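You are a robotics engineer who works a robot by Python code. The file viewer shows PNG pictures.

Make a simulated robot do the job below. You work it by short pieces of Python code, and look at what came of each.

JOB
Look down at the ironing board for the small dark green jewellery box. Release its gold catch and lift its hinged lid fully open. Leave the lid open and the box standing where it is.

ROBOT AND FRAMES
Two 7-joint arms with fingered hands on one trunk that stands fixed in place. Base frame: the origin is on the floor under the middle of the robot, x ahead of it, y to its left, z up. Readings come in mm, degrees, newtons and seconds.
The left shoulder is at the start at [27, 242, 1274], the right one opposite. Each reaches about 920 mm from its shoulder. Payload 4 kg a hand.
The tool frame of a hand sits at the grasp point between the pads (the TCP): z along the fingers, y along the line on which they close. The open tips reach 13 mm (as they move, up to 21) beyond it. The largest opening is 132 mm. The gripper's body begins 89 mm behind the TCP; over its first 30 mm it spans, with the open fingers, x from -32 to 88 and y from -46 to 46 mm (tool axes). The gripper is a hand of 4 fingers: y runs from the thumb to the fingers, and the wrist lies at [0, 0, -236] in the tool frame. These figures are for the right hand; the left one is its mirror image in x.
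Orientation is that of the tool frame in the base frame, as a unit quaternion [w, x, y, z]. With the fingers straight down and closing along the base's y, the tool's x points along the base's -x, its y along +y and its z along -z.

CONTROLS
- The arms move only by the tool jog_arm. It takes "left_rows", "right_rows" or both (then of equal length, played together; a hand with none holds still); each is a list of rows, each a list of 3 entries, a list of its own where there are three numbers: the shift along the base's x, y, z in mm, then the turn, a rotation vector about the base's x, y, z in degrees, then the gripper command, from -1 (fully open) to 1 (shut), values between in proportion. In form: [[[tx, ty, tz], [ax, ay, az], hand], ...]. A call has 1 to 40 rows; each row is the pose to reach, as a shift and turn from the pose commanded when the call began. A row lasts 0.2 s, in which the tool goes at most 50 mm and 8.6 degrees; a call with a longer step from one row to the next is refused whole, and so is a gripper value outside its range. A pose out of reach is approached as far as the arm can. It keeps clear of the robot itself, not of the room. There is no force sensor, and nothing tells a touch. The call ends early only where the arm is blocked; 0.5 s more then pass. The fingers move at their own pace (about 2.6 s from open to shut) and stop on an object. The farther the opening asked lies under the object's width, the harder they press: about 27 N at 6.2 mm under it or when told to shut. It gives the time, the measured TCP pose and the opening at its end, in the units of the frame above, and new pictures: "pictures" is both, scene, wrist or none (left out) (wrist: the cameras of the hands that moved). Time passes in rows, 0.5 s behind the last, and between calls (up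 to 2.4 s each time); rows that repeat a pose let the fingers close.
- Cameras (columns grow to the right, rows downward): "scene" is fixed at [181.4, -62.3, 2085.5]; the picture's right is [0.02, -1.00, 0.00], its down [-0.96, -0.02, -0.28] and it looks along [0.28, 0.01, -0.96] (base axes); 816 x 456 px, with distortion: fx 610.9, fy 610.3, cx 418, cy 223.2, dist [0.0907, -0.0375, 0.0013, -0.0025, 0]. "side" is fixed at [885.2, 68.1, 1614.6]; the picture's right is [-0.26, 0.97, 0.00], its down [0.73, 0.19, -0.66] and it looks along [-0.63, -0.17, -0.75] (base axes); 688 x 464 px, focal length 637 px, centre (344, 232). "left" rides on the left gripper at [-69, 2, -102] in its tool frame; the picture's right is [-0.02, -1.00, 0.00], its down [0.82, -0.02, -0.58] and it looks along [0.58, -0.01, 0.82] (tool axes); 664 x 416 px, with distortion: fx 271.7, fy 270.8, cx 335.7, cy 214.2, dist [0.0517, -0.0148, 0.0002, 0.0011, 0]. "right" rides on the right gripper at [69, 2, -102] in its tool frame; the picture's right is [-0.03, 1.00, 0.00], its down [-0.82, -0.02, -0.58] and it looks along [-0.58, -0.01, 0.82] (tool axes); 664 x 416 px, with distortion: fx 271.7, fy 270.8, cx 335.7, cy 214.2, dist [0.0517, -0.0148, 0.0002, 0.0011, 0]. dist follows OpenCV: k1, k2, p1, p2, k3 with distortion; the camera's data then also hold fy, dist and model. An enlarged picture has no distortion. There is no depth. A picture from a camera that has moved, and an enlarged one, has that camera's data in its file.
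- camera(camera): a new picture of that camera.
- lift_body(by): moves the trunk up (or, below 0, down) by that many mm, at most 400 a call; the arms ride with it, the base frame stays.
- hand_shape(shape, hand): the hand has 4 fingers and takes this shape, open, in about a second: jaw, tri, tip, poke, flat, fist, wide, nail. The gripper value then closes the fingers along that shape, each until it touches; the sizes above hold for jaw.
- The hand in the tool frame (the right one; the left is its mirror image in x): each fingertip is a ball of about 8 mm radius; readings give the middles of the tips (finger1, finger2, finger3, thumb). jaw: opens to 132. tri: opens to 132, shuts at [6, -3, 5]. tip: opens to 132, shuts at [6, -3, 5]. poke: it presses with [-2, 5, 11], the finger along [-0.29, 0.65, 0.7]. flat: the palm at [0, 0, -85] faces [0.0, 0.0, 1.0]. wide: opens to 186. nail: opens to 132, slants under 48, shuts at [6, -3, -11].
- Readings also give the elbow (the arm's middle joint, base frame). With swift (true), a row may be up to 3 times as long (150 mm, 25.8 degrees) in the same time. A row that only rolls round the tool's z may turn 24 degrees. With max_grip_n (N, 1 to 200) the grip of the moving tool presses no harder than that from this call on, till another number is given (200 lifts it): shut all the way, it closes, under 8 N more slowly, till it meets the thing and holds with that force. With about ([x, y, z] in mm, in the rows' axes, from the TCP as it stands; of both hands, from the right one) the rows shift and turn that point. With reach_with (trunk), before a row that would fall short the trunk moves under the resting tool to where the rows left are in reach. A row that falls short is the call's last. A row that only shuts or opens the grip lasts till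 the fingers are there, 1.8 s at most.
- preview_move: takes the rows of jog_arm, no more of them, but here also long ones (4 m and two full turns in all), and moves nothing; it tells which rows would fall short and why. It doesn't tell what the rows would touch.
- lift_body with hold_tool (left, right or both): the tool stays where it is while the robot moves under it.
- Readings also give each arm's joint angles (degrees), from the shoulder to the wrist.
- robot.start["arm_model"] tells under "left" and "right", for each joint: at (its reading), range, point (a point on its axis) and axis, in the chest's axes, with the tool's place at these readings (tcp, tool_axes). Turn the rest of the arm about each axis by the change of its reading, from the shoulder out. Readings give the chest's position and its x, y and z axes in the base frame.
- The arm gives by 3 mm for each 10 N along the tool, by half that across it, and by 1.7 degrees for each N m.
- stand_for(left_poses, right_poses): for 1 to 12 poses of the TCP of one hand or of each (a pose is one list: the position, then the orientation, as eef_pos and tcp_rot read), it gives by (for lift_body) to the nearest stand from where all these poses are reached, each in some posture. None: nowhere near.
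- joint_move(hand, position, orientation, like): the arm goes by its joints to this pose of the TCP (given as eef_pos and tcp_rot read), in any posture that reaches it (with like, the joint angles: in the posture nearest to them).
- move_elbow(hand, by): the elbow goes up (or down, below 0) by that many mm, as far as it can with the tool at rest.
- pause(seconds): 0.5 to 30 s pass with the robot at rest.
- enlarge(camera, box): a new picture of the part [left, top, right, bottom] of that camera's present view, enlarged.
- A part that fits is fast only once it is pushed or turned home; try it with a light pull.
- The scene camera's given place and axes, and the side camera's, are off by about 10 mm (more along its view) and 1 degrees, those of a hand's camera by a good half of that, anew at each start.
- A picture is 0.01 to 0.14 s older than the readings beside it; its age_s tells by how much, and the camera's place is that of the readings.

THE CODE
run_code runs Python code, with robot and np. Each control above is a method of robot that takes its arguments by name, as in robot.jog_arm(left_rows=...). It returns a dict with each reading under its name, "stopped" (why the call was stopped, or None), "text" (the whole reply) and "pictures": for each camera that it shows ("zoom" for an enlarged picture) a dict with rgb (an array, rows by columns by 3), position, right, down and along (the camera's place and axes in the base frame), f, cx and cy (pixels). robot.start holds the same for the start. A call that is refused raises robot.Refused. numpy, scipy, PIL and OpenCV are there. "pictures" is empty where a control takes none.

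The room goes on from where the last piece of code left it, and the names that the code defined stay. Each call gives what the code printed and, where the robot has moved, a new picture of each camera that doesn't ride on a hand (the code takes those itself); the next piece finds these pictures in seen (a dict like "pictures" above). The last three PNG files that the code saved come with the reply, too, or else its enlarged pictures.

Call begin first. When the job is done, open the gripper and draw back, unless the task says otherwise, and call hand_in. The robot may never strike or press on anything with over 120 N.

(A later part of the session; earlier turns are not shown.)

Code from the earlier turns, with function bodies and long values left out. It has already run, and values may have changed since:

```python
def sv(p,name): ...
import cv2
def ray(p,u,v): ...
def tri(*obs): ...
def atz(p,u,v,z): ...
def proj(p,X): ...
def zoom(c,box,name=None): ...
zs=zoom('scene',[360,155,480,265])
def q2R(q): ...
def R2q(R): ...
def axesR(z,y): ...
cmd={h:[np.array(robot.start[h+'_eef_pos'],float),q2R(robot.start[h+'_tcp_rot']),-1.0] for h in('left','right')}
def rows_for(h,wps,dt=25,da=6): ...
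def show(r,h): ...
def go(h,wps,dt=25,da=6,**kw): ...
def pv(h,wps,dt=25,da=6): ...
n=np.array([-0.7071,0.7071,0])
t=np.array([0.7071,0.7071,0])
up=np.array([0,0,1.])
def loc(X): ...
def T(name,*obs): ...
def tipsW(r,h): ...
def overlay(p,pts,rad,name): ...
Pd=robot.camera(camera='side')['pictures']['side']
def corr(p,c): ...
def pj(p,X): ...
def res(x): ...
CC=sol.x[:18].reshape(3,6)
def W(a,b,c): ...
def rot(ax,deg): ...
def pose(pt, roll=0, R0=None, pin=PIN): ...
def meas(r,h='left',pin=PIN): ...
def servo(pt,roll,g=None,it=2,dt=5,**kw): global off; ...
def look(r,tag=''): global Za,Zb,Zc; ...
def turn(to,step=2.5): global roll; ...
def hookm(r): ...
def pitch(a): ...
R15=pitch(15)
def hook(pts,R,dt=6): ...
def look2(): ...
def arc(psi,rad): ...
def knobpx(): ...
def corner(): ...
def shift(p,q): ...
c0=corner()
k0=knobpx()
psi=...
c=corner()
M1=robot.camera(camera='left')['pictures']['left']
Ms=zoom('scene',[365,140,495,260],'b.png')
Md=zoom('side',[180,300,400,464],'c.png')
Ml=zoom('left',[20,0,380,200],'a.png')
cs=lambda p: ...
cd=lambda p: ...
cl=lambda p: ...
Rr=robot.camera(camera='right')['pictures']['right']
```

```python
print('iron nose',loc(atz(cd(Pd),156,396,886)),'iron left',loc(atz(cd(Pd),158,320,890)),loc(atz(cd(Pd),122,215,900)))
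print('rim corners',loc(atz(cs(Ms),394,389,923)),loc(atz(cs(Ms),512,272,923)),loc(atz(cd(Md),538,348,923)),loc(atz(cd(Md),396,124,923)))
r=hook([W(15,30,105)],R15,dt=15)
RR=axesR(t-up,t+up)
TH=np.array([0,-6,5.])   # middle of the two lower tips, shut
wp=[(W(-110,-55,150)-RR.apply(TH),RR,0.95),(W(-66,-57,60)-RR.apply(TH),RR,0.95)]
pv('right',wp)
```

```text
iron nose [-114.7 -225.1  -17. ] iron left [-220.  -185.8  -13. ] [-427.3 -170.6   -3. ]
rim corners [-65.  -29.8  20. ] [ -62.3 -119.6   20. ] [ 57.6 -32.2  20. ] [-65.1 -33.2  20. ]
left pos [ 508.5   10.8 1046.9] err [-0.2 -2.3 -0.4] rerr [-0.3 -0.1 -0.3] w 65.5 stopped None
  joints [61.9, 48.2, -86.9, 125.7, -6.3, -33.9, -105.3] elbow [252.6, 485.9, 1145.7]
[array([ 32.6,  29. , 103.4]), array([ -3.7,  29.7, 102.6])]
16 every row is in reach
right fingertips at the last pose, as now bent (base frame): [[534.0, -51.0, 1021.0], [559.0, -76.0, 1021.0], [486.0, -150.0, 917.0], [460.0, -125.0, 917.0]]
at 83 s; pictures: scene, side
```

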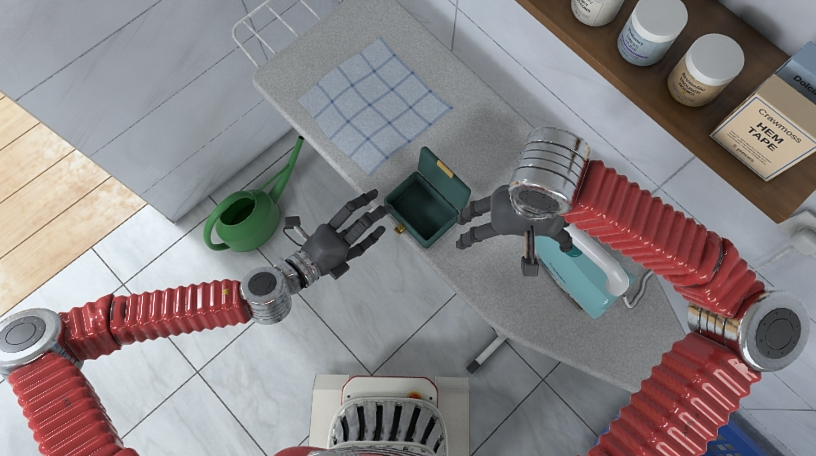

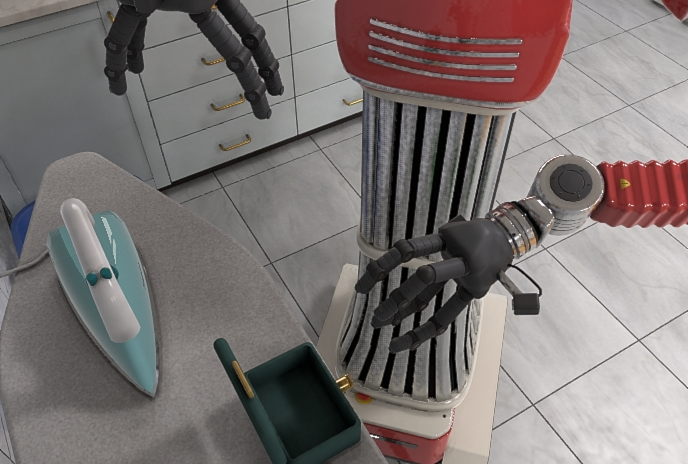

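```python
r=go('right',[(None,None,0.93)]);r=robot.pause(seconds=1)
wp=[(W(-110,-57,170)-RR.apply(TH),RR,0.93),(W(-66,-60,58)-RR.apply(TH),RR,0.93),(None,None,None)]
r=go('right',wp,dt=18,da=5)
print(r['right_fingertips'],[loc(x) for x in tipsW(r,'right')])
sv(robot.camera(camera='right')['pictures']['right'],'a.png')
zoom('scene',[365,140,495,290],'b.png');zoom('side',[180,250,400,464],'c.png');
```

```text
right pos [ 425.1 -201.7 1247.3] err [-1.4  0.2  2.3] rerr [0. 0. 0.] w 4.0 stopped None
  joints [102.3, 43.5, -67.6, 107.7, 108.0, -115.4, -20.2] elbow [296.2, -463.4, 1340.2]
right pos [ 509.3 -103.7  970.1] err [-2.   0.9  1.3] rerr [-0.2  0.1  0.2] w 4.0 stopped None
  joints [60.7, 53.4, -77.2, 121.2, 48.3, -47.6, 28.6] elbow [232.0, -510.5, 1158.7]
[[18.5, 9.9, 5.2], [-17.8, 10.6, 4.9], [-18.1, -10.6, 5.2], [18.7, -10.8, 6.6]] [array([-55.4, -39.4,  70.4]), array([-55. , -75.7,  71.1]), array([-69.8, -76.1,  56. ]), array([-69.1, -39.3,  54.8])]
at 92 s; pictures: scene, side, a.png, b.png, c.png
```

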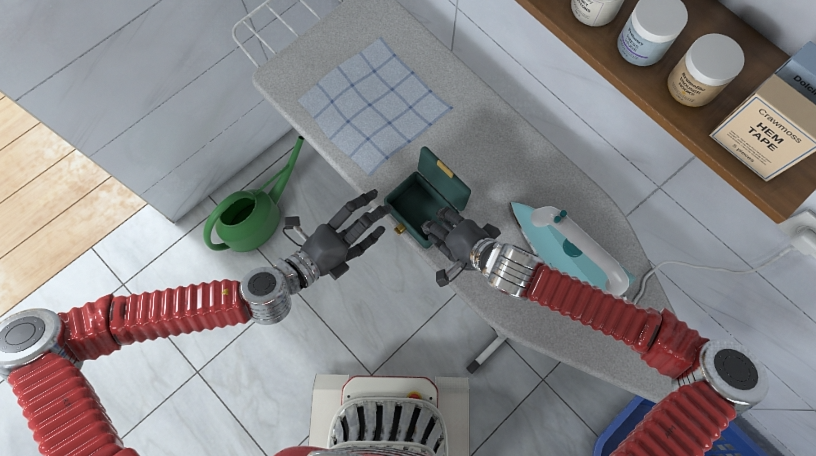

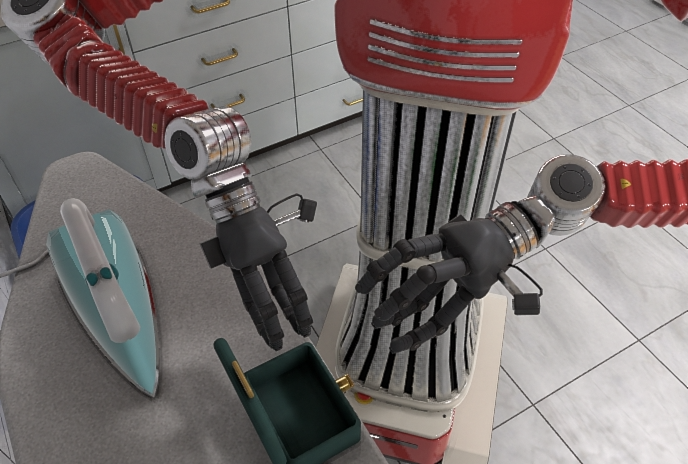

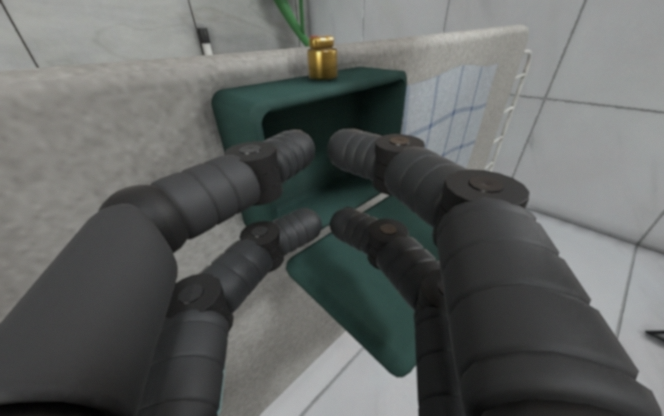

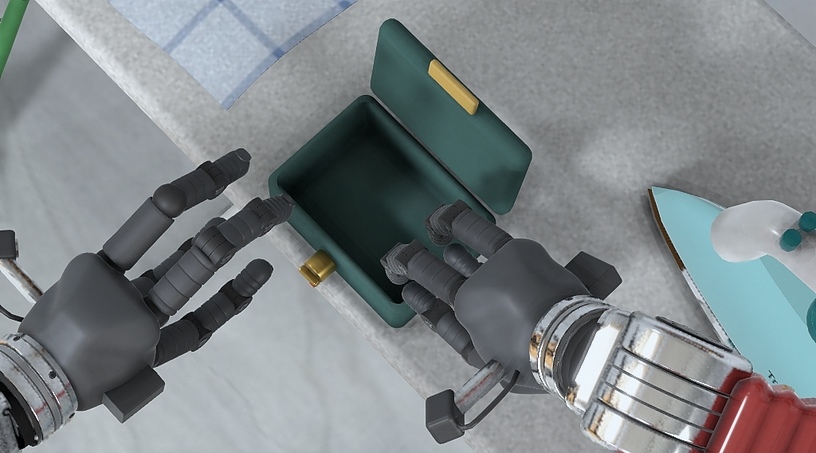

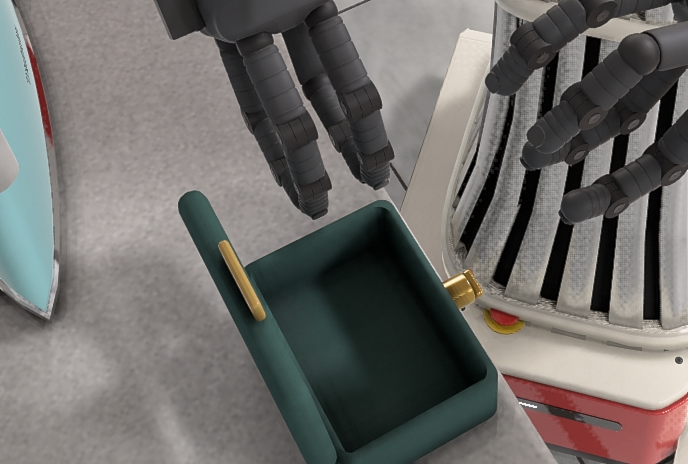

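```python
def tipsR():
    r=robot.pause(seconds=0.5);return r,tipsW(r,'right')
c0=corner();k0=knobpx()
p0=cmd['right'][0]+6*t-4*n
r=go('right',[(p0-up*18,None,None),(None,None,None)],dt=6)
for dz in (21,23,24.5,26,27.5):
    r=go('right',[(p0-up*dz,None,None),(None,None,None)],dt=3)
    r,tw_=tipsR();print(dz,r['right_gripper_width'],[loc(x) for x in tw_[2:]],'knob',((knobpx()[0]-k0[0])*800/k0[2]['f']).round(2))
    if r['right_gripper_width']<3.5 or loc(tw_[3])[2]<28.3: break
sv(zoom('right',[190,60,420,260]),'a.png')
zoom('scene',[385,190,465,270],'b.png');zoom('side',[250,310,370,400],'c.png');
```

```text
right pos [ 515.5 -103.5  952.9] err [-2.8 -0.3  2.1] rerr [-0.2  0.1  0.2] w 4.0 stopped None
  joints [59.2, 52.2, -77.7, 118.6, 47.0, -45.8, 27.9] elbow [236.1, -503.2, 1151.6]
right pos [ 516.6 -102.9  950.4] err [-1.7  0.3  2.6] rerr [-0.3  0.1  0.1] w 4.0 stopped None
  joints [58.9, 52.1, -77.8, 118.3, 46.7, -45.6, 27.8] elbow [234.9, -501.6, 1147.7]
21 4.0 [array([-64. , -80.7,  36.6]), array([-63.3, -43.9,  35.4])] knob [-0.  0.]
right pos [ 516.1 -103.3  948.3] err [-2.2 -0.1  2.5] rerr [-0.2  0.1  0.2] w 4.0 stopped None
  joints [58.7, 52.1, -77.8, 118.2, 46.5, -45.4, 27.8] elbow [232.0, -503.1, 1148.9]
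23 4.0 [array([-64.7, -80.6,  34.1]), array([-64. , -43.8,  32.9])] knob [-0.01  0.  ]
right pos [ 515.8 -103.1  946.1] err [-2.5  0.1  1.8] rerr [-0.2  0.1  0.2] w 4.0 stopped None
  joints [58.6, 52.1, -77.8, 118.2, 46.3, -45.3, 27.9] elbow [233.5, -502.9, 1148.4]
24.5 4.0 [array([-64.8, -80.3,  31.9]), array([-64.1, -43.5,  30.7])] knob [-0.01  0.  ]
right pos [ 516.5 -103.   945.6] err [-1.8  0.2  2.8] rerr [-0.2  0.1  0.2] w 4.0 stopped None
  joints [58.4, 52.0, -77.9, 117.9, 46.3, -45.1, 27.7] elbow [235.1, -499.6, 1147.5]
26 4.0 [array([-64.3, -80.6,  31.6]), array([-63.5, -43.8,  30.4])] knob [-0. -0.]
right pos [ 515.7 -103.2  943. ] err [-2.6 -0.   1.7] rerr [-0.2  0.1  0.2] w 4.0 stopped None
  joints [58.2, 52.0, -77.9, 117.9, 46.0, -45.0, 27.8] elbow [235.1, -499.6, 1147.5]
27.5 4.0 [array([-65.1, -80.3,  28.9]), array([-64.3, -44.5,  28. ])] knob [-0.  0.]
at 98 s; pictures: scene, side, a.png, b.png, c.png
```

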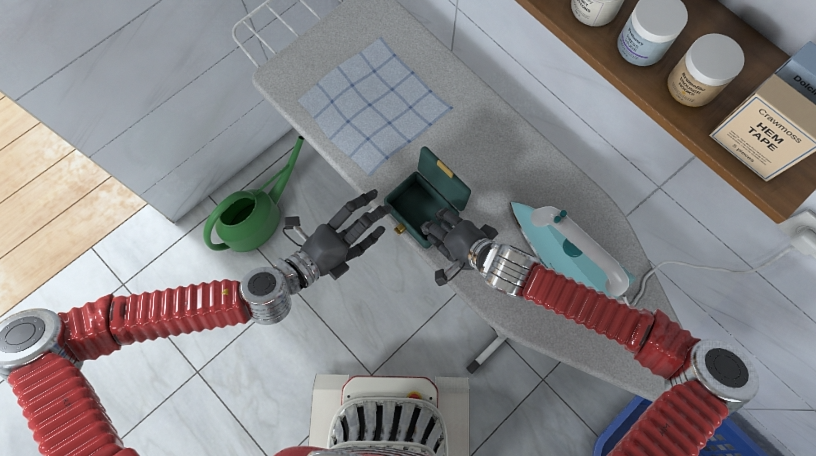

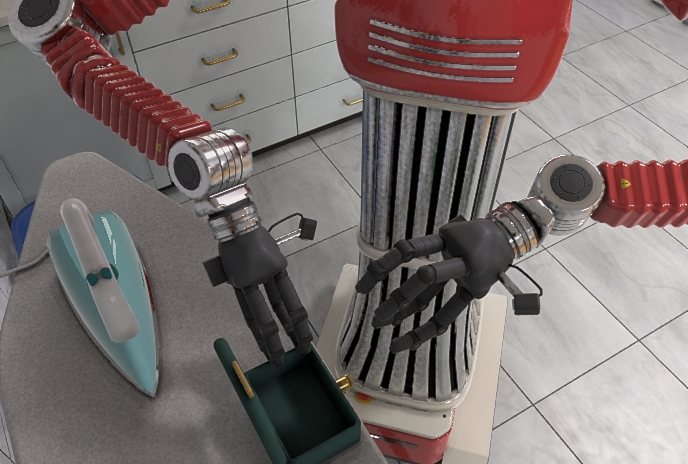

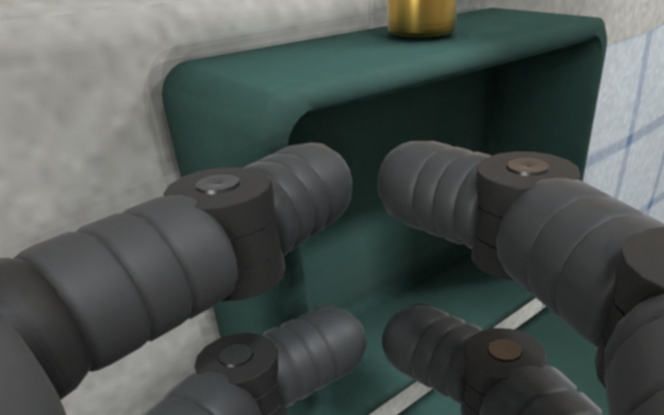

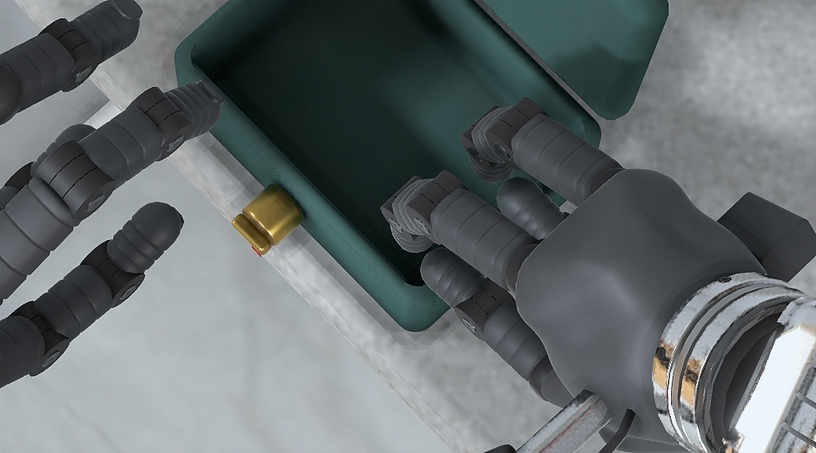

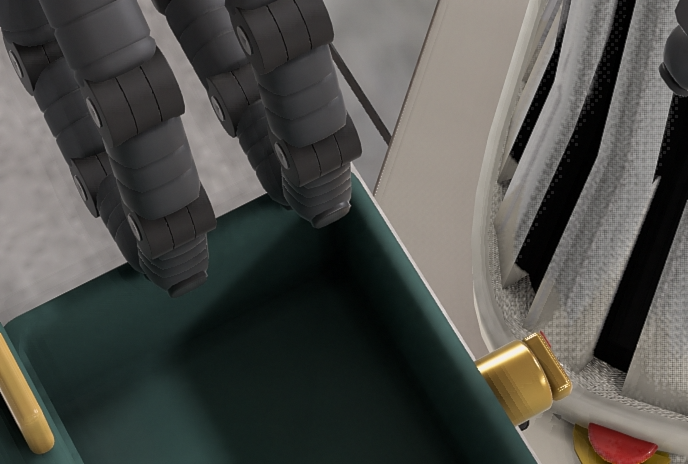

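```python
r=go('right',[(p0-up*28.7,None,None),(None,None,None)],dt=3)
r,tw_=tipsR();print(r['right_gripper_width'],r['right_fingertips'],[loc(x) for x in tw_[2:]])
def lippx():
    p=zoom('side',[220,345,270,410]);a=p['rgb'].astype(float)
    m=(a[...,0]>a[...,2]+45)&(a[...,1]>a[...,2]+25)&(a[...,1]>0.55*a[...,0])
    k,lab,st,cen=cv2.connectedComponentsWithStats(m.astype(np.uint8));i=1+np.argmax(st[1:,4])
    return cen[i]*720/p['f'],st[i]
l0=lippx();print(l0)
def arc2(psi,rad): return arc(psi,rad)+t*27
r=hook([W(23,-40,112),arc2(80,86)],R15,dt=12)
for psi in (86,88,90,92,93.5):
    r=hook([arc2(psi,86)],R15,dt=2)
    l=lippx();kk=((knobpx()[0]-k0[0])*800/k0[2]['f'])
    print('psi',psi,'lip',(l[0]-l0[0]).round(2),l[1][4],'knob',kk.round(2),'corner',shift(c0,corner()),r['right_gripper_width'])
    if np.linalg.norm(kk)>1.0:break
look2()
```

```text
right pos [ 515.8 -103.3  942.7] err [-2.5 -0.1  2.6] rerr [-0.2  0.1  0.2] w 3.9 stopped None
  joints [58.2, 51.9, -77.9, 117.8, 46.0, -44.9, 27.7] elbow [235.1, -499.6, 1147.5]
4.6 [[18.5, 9.9, 5.2], [-17.8, 10.6, 4.9], [-18.1, -10.6, 5.2], [17.0, -9.9, 6.0]] [array([-65. , -80.4,  28.4]), array([-64.1, -45.3,  28.2])]
(array([52.23447192, 38.75480587]), array([  253,   113,   154,   264, 10200], dtype=int32))
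left pos [ 609.3  -77.4 1048.6] err [-0.6 -0.6  1.6] rerr [-0.3 -0.1 -0.1] w 65.5 stopped None
  joints [69.2, 29.0, -88.3, 101.5, 0.5, -29.2, -106.6] elbow [329.8, 387.3, 1147.0]
[array([  41.5, -104.6,  105.1]), array([   5.2, -104. ,  104.3])]
left pos [ 615.9  -82.9 1049.4] err [-0.3  0.2  1.3] rerr [-0.3 -0.1 -0.1] w 65.5 stopped None
  joints [69.6, 27.7, -88.5, 99.8, 0.9, -28.7, -106.6] elbow [335.1, 380.6, 1148.2]
[array([  42.2, -113.1,  105.9]), array([   5.9, -112.6,  105.1])]
psi 86 lip [-3.72 -6.84] 5676 knob [4.1  4.02] corner (array([-0.13524479,  0.        ]), 0.994) 5.0
at 104 s; pictures: scene, side, a.png, b.png, c.png
```

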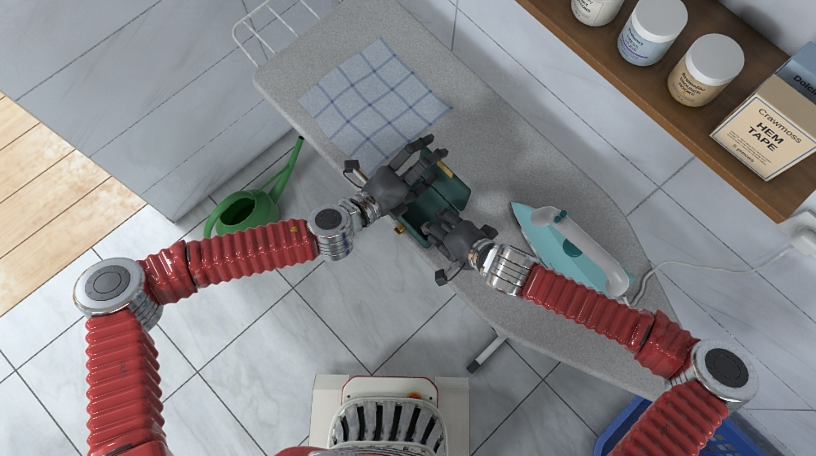

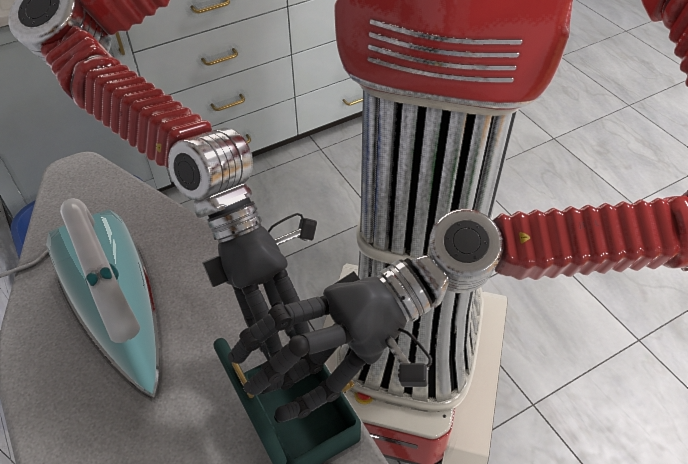

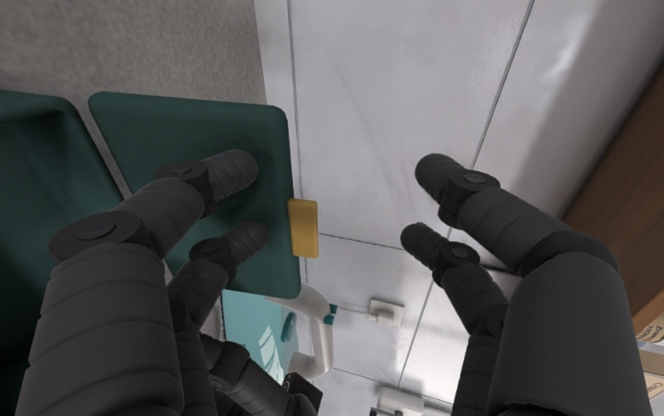

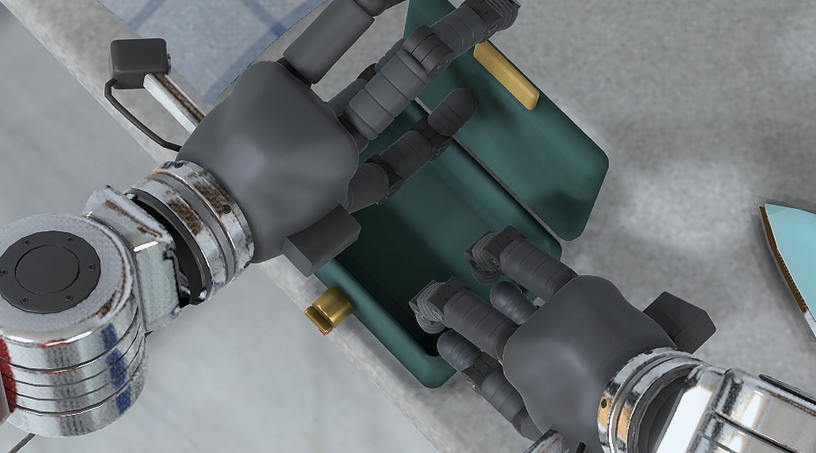

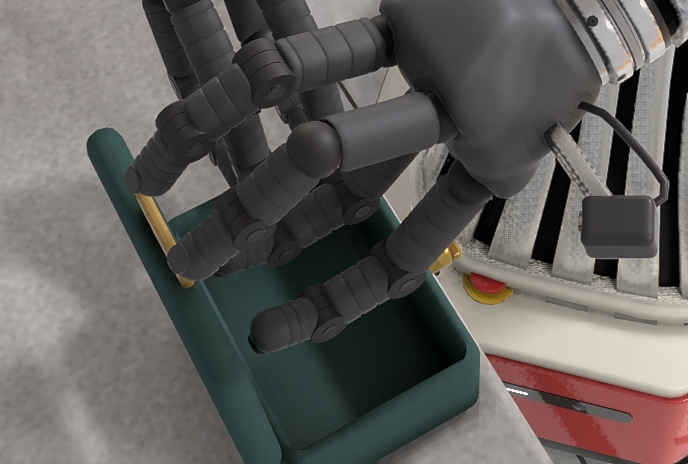

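```python
BX={'lid':[460,178,482,200],'knob':[389,218,411,240],'hinge':[450,201,472,223]}
def snap(): return {k:zoom('scene',b) for k,b in BX.items()}
def sh(p,q):
    a=cv2.GaussianBlur(p['rgb'].astype(np.float32),(0,0),2);b=cv2.GaussianBlur(q['rgb'].astype(np.float32),(0,0),2)
    H,Wd=a.shape[:2];my=int(H*0.25);mx=(Wd-(H-2*my))//2
    res=cv2.matchTemplate(b,a[my:H-my,mx:Wd-mx],cv2.TM_CCOEFF_NORMED);_,m,_,l=cv2.minMaxLoc(res)
    return ((np.array(l)-[mx,my])*1180/p['f']).round(1),round(m,2)
s0=snap()
for psi in (88,90,91.5,93,94.5):
    r=hook([arc2(psi,86)],R15,dt=2)
    s=snap();d={k:sh(s0[k],s[k]) for k in BX};print('psi',psi,d,r['right_fingertips'][2:])
    if np.linalg.norm(d['knob'][0])>1.0 or np.linalg.norm(d['hinge'][0])>1.0:break
look2()
```

```text
left pos [ 616.4  -85.3 1049.2] err [-1.9 -0.1  0.9] rerr [-0.3 -0.1 -0.1] w 65.5 stopped None
  joints [69.7, 27.3, -88.5, 99.3, 1.0, -28.7, -106.6] elbow [334.7, 378.2, 1153.1]
[array([  40.9, -115.2,  105.7]), array([   4.6, -114.6,  104.9])]
psi 88 {'lid': (array([0., 0.]), 1.0), 'knob': (array([0., 0.]), 1.0), 'hinge': (array([ 0. , -0.1]), 1.0)} [[-18.1, -10.6, 5.2], [17.0, -9.9, 6.0]]
left pos [ 619.9  -87.  1049.2] err [-0.5  0.4  0.9] rerr [-0.3 -0.1 -0.3] w 65.5 stopped None
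  joints [69.9, 26.9, -88.6, 98.7, 1.2, -28.4, -106.6] elbow [335.0, 376.9, 1152.9]
[array([  42.2, -118.9,  105.7]), array([   5.9, -118.3,  104.9])]
psi 90 {'lid': (array([0., 0.]), 1.0), 'knob': (array([0., 0.]), 1.0), 'hinge': (array([ 0. , -0.1]), 1.0)} [[-18.1, -10.6, 5.2], [17.0, -9.9, 6.0]]
left pos [ 621.   -88.4 1050.9] err [-1.   0.5  2.6] rerr [-0.1  0.1 -0.4] w 65.5 stopped None
  joints [70.1, 26.7, -88.7, 98.5, 1.4, -28.5, -106.7] elbow [338.2, 370.8, 1152.2]
[array([  42. , -120.5,  107.5]), array([   5.7, -119.8,  106.7])]
psi 91.5 {'lid': (array([0.2, 0. ]), 1.0), 'knob': (array([ 0.1, -0.2]), 1.0), 'hinge': (array([ 0.2, -0.1]), 1.0)} [[-18.1, -10.6, 5.2], [18.3, -10.8, 5.2]]
left pos [ 623.3  -90.6 1049.4] err [-0.3 -0.1  1.2] rerr [-0.   0.2 -0.4] w 65.5 stopped None
  joints [70.4, 26.4, -88.9, 97.9, 1.7, -28.1, -106.7] elbow [335.0, 371.7, 1156.1]
[array([  42.1, -123.6,  106. ]), array([   5.8, -123. ,  105.1])]
psi 93 {'lid': (array([ 1. , -0.5]), 1.0), 'knob': (array([-0.2, -2.7]), 0.99), 'hinge': (array([ 0.5, -0.2]), 1.0)} [[-18.1, -10.6, 5.2], [18.1, -10.0, 4.9]]
at 106 s; pictures: scene, side, a.png, b.png, c.png
```

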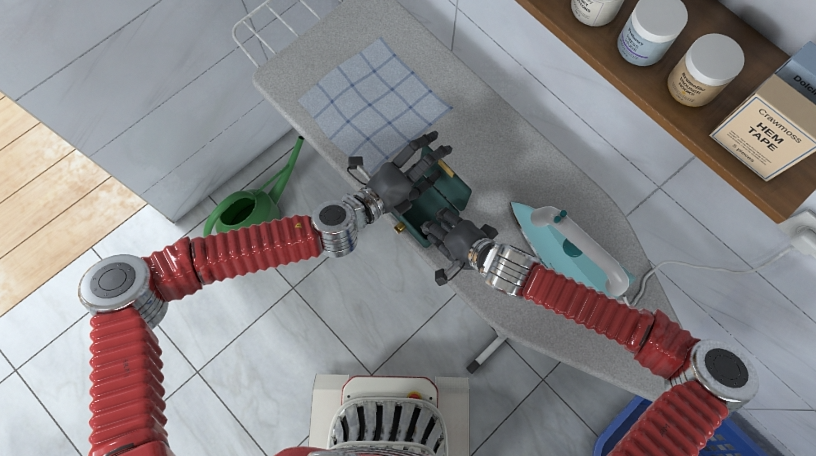

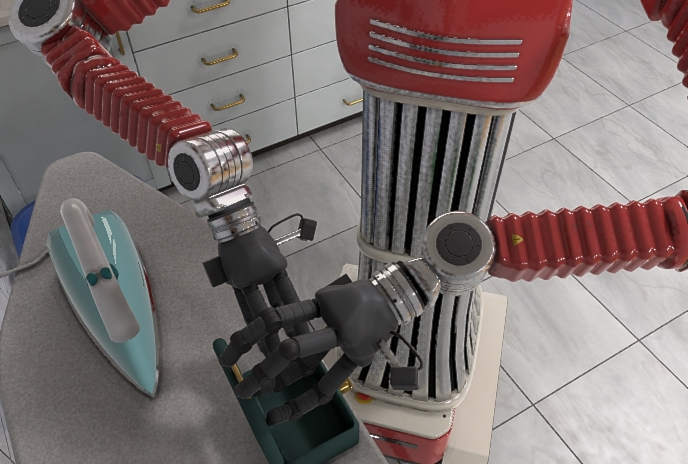

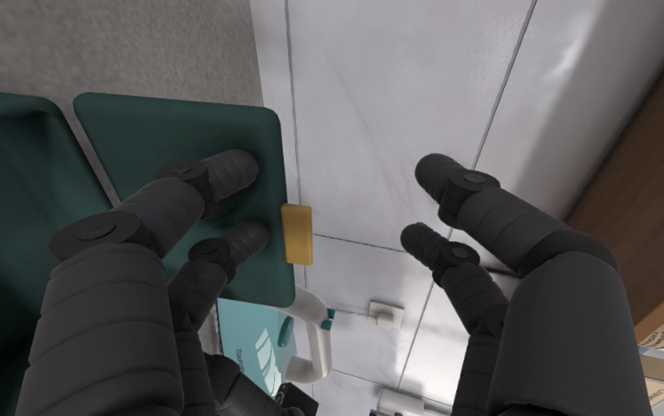

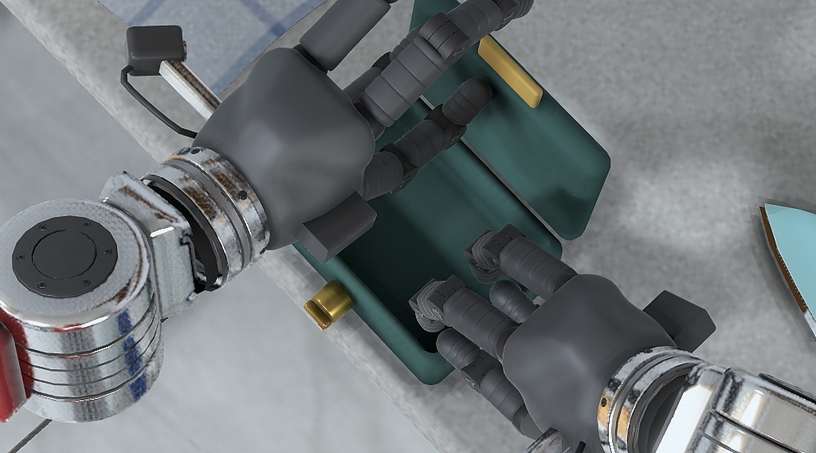

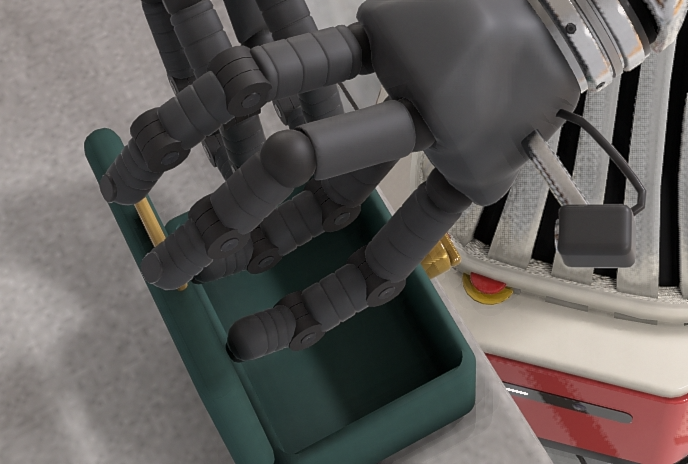

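```python
r=hook([arc2(88,86),arc2(80,86)],R15,dt=3)
r=hook([W(23,-40,115),W(23,70,130)],R15,dt=18)
pr=cmd['right'][0].copy()
r=go('right',[(pr+up*6,None,None),(pr+up*16,None,None),(pr+up*60-t*10,None,None),(pr+up*230-t*60+n*20,None,None)],dt=18)
r=go('right',[(None,None,-1)]);r=go('left',[(cmd['left'][0]+up*60+n*20,None,-1)]);r=robot.pause(seconds=4)
s=snap();print({k:sh(s0[k],s[k]) for k in BX})
sv(robot.camera(camera='left')['pictures']['left'],'a.png')
Fs=zoom('scene',[360,135,490,265],'b.png');Fd=zoom('side',[180,300,400,464],'c.png')
```

```text
left pos [ 610.8  -77.2 1047.4] err [ 0.9 -0.4  0.4] rerr [-0.2  0.  -0.3] w 65.4 stopped None
  joints [69.2, 29.0, -88.4, 101.6, 0.3, -29.2, -106.4] elbow [327.8, 384.9, 1149.3]
[array([  42.7, -105.4,  104. ]), array([   6.4, -104.8,  103.1])]
left pos [ 485.8   46.6 1074.3] err [-0.3 -0.4  2. ] rerr [-0.2  0.  -0.3] w 65.4 stopped None
  joints [64.7, 56.3, -87.6, 133.0, -4.0, -33.2, -104.9] elbow [226.2, 519.6, 1172.5]
[array([ 41.9,  70.5, 130.9]), array([  5.6,  71.1, 130. ])]
right pos [ 460.  -131.2 1171.9] err [-1.8  0.3  1.8] rerr [-0.2  0.1  0.2] w 3.4 stopped None
  joints [81.1, 61.8, -65.1, 134.6, 76.5, -64.8, 29.5] elbow [217.3, -542.4, 1255.5]
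right pos [ 459.9 -131.1 1172.1] err [-1.9  0.4  2. ] rerr [-0.2  0.1  0.2] w 131.9 stopped None
  joints [81.1, 61.8, -65.1, 134.6, 76.5, -64.8, 29.5] elbow [217.3, -542.4, 1255.5]
left pos [ 471.    59.7 1133.6] err [-1.  -1.4  1.3] rerr [-0.2  0.  -0.3] w 110.2 stopped None
  joints [73.8, 60.8, -88.0, 139.4, 7.1, -35.4, -107.7] elbow [217.9, 538.6, 1217.1]
{'lid': (array([-12.7, -13.9]), 0.75), 'knob': (array([-0.2, -2.5]), 0.98), 'hinge': (array([ 6.9, -3.7]), 0.79)}
at 122 s; pictures: scene, side, a.png, b.png, c.png
```

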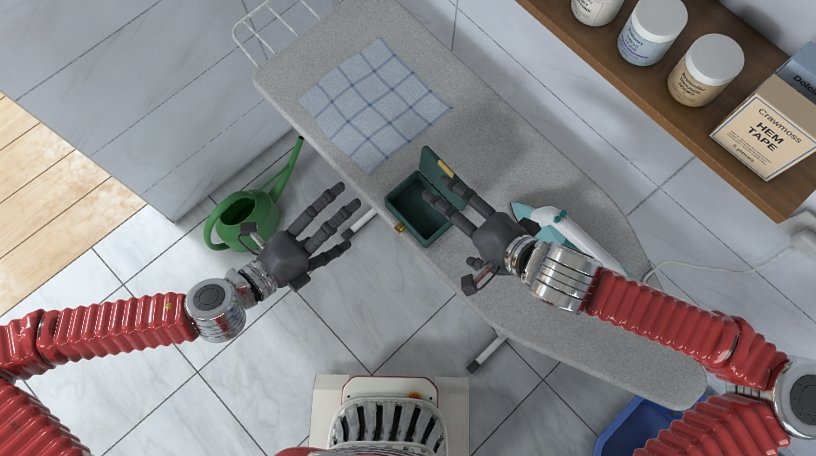

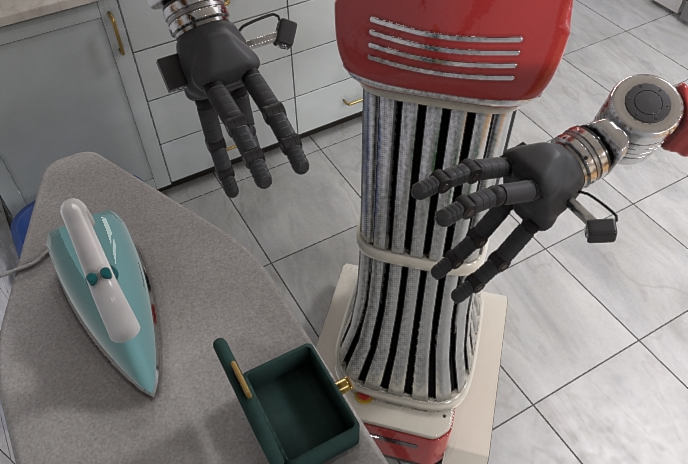

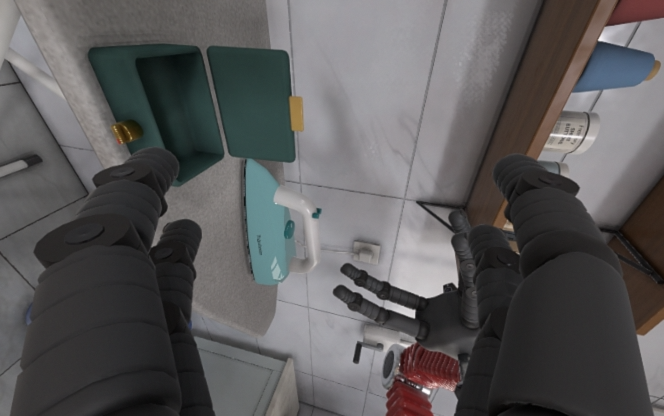

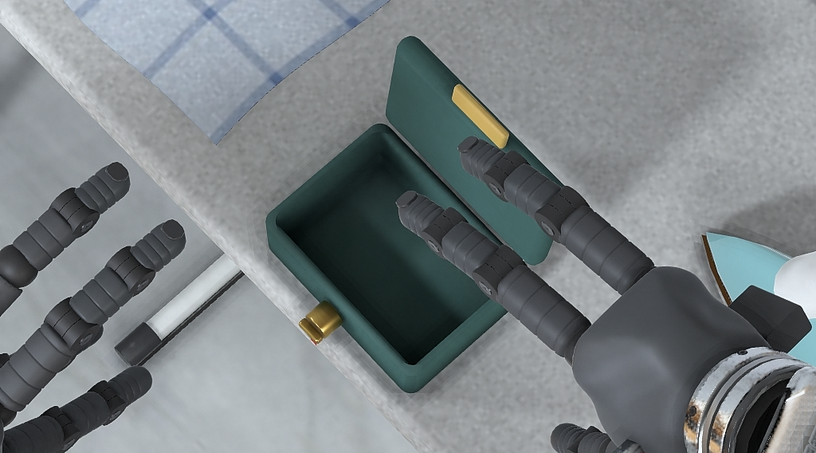

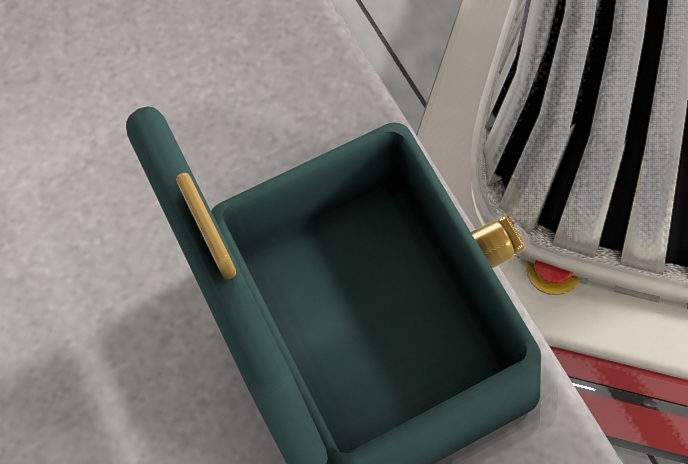

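```python
r=go('right',[(cmd['right'][0]+np.array([-20,-90,60]),None,-1)],dt=18);r=robot.pause(seconds=8)
s=snap();print({k:sh(s0[k],s[k]) for k in BX})
Fs=zoom('scene',[360,135,490,265],'a.png')
print('front right bottom corner, start vs now',atz(cs(zs),433,387,882),atz(cs(Fs),411,392,882))
```

```text
right pos [ 438.9 -221.4 1232.5] err [-2.9  0.1  2.4] rerr [-0.2  0.1  0.2] w 132.0 stopped None
  joints [84.1, 76.6, -56.6, 131.9, 97.1, -66.6, 12.9] elbow [135.9, -581.1, 1279.9]
{'lid': (array([ 0.6, -0.1]), 0.98), 'knob': (array([-0.2, -2.5]), 0.98), 'hinge': (array([0.7, 0. ]), 0.87)}
front right bottom corner, start vs now [488.5 -83.5 882. ] [491.5 -83.  882. ]
at 132 s; pictures: scene, side, a.png
```

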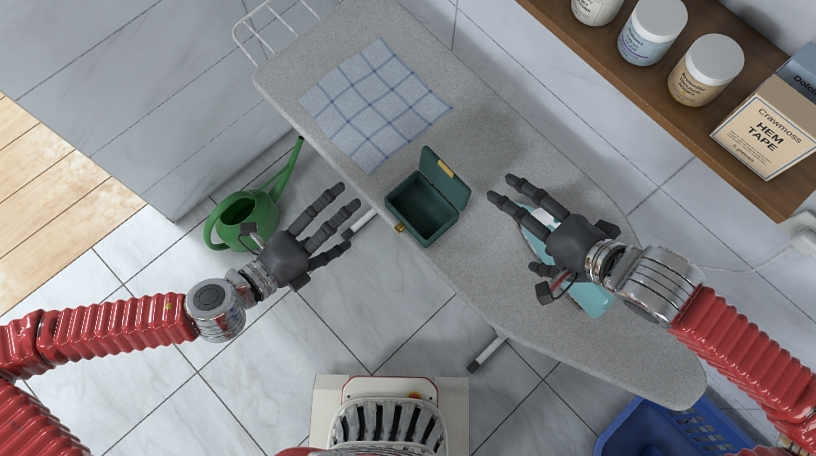

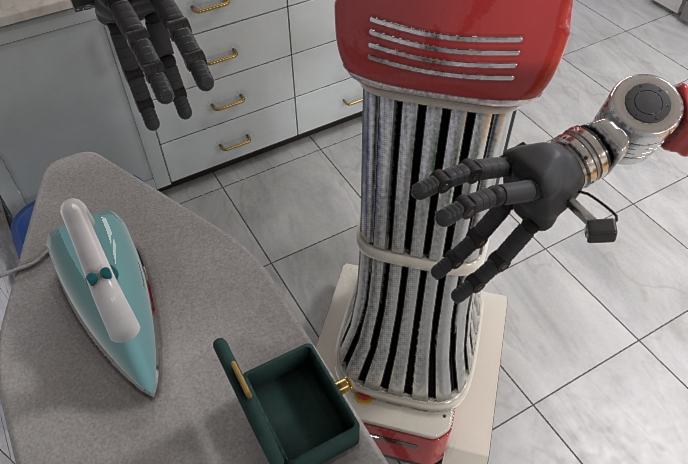

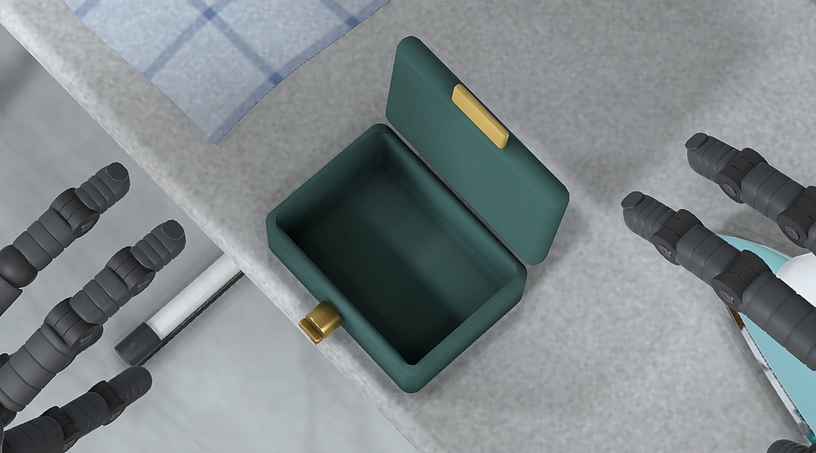

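Request:
hand_in()

```text
Handed in.
```

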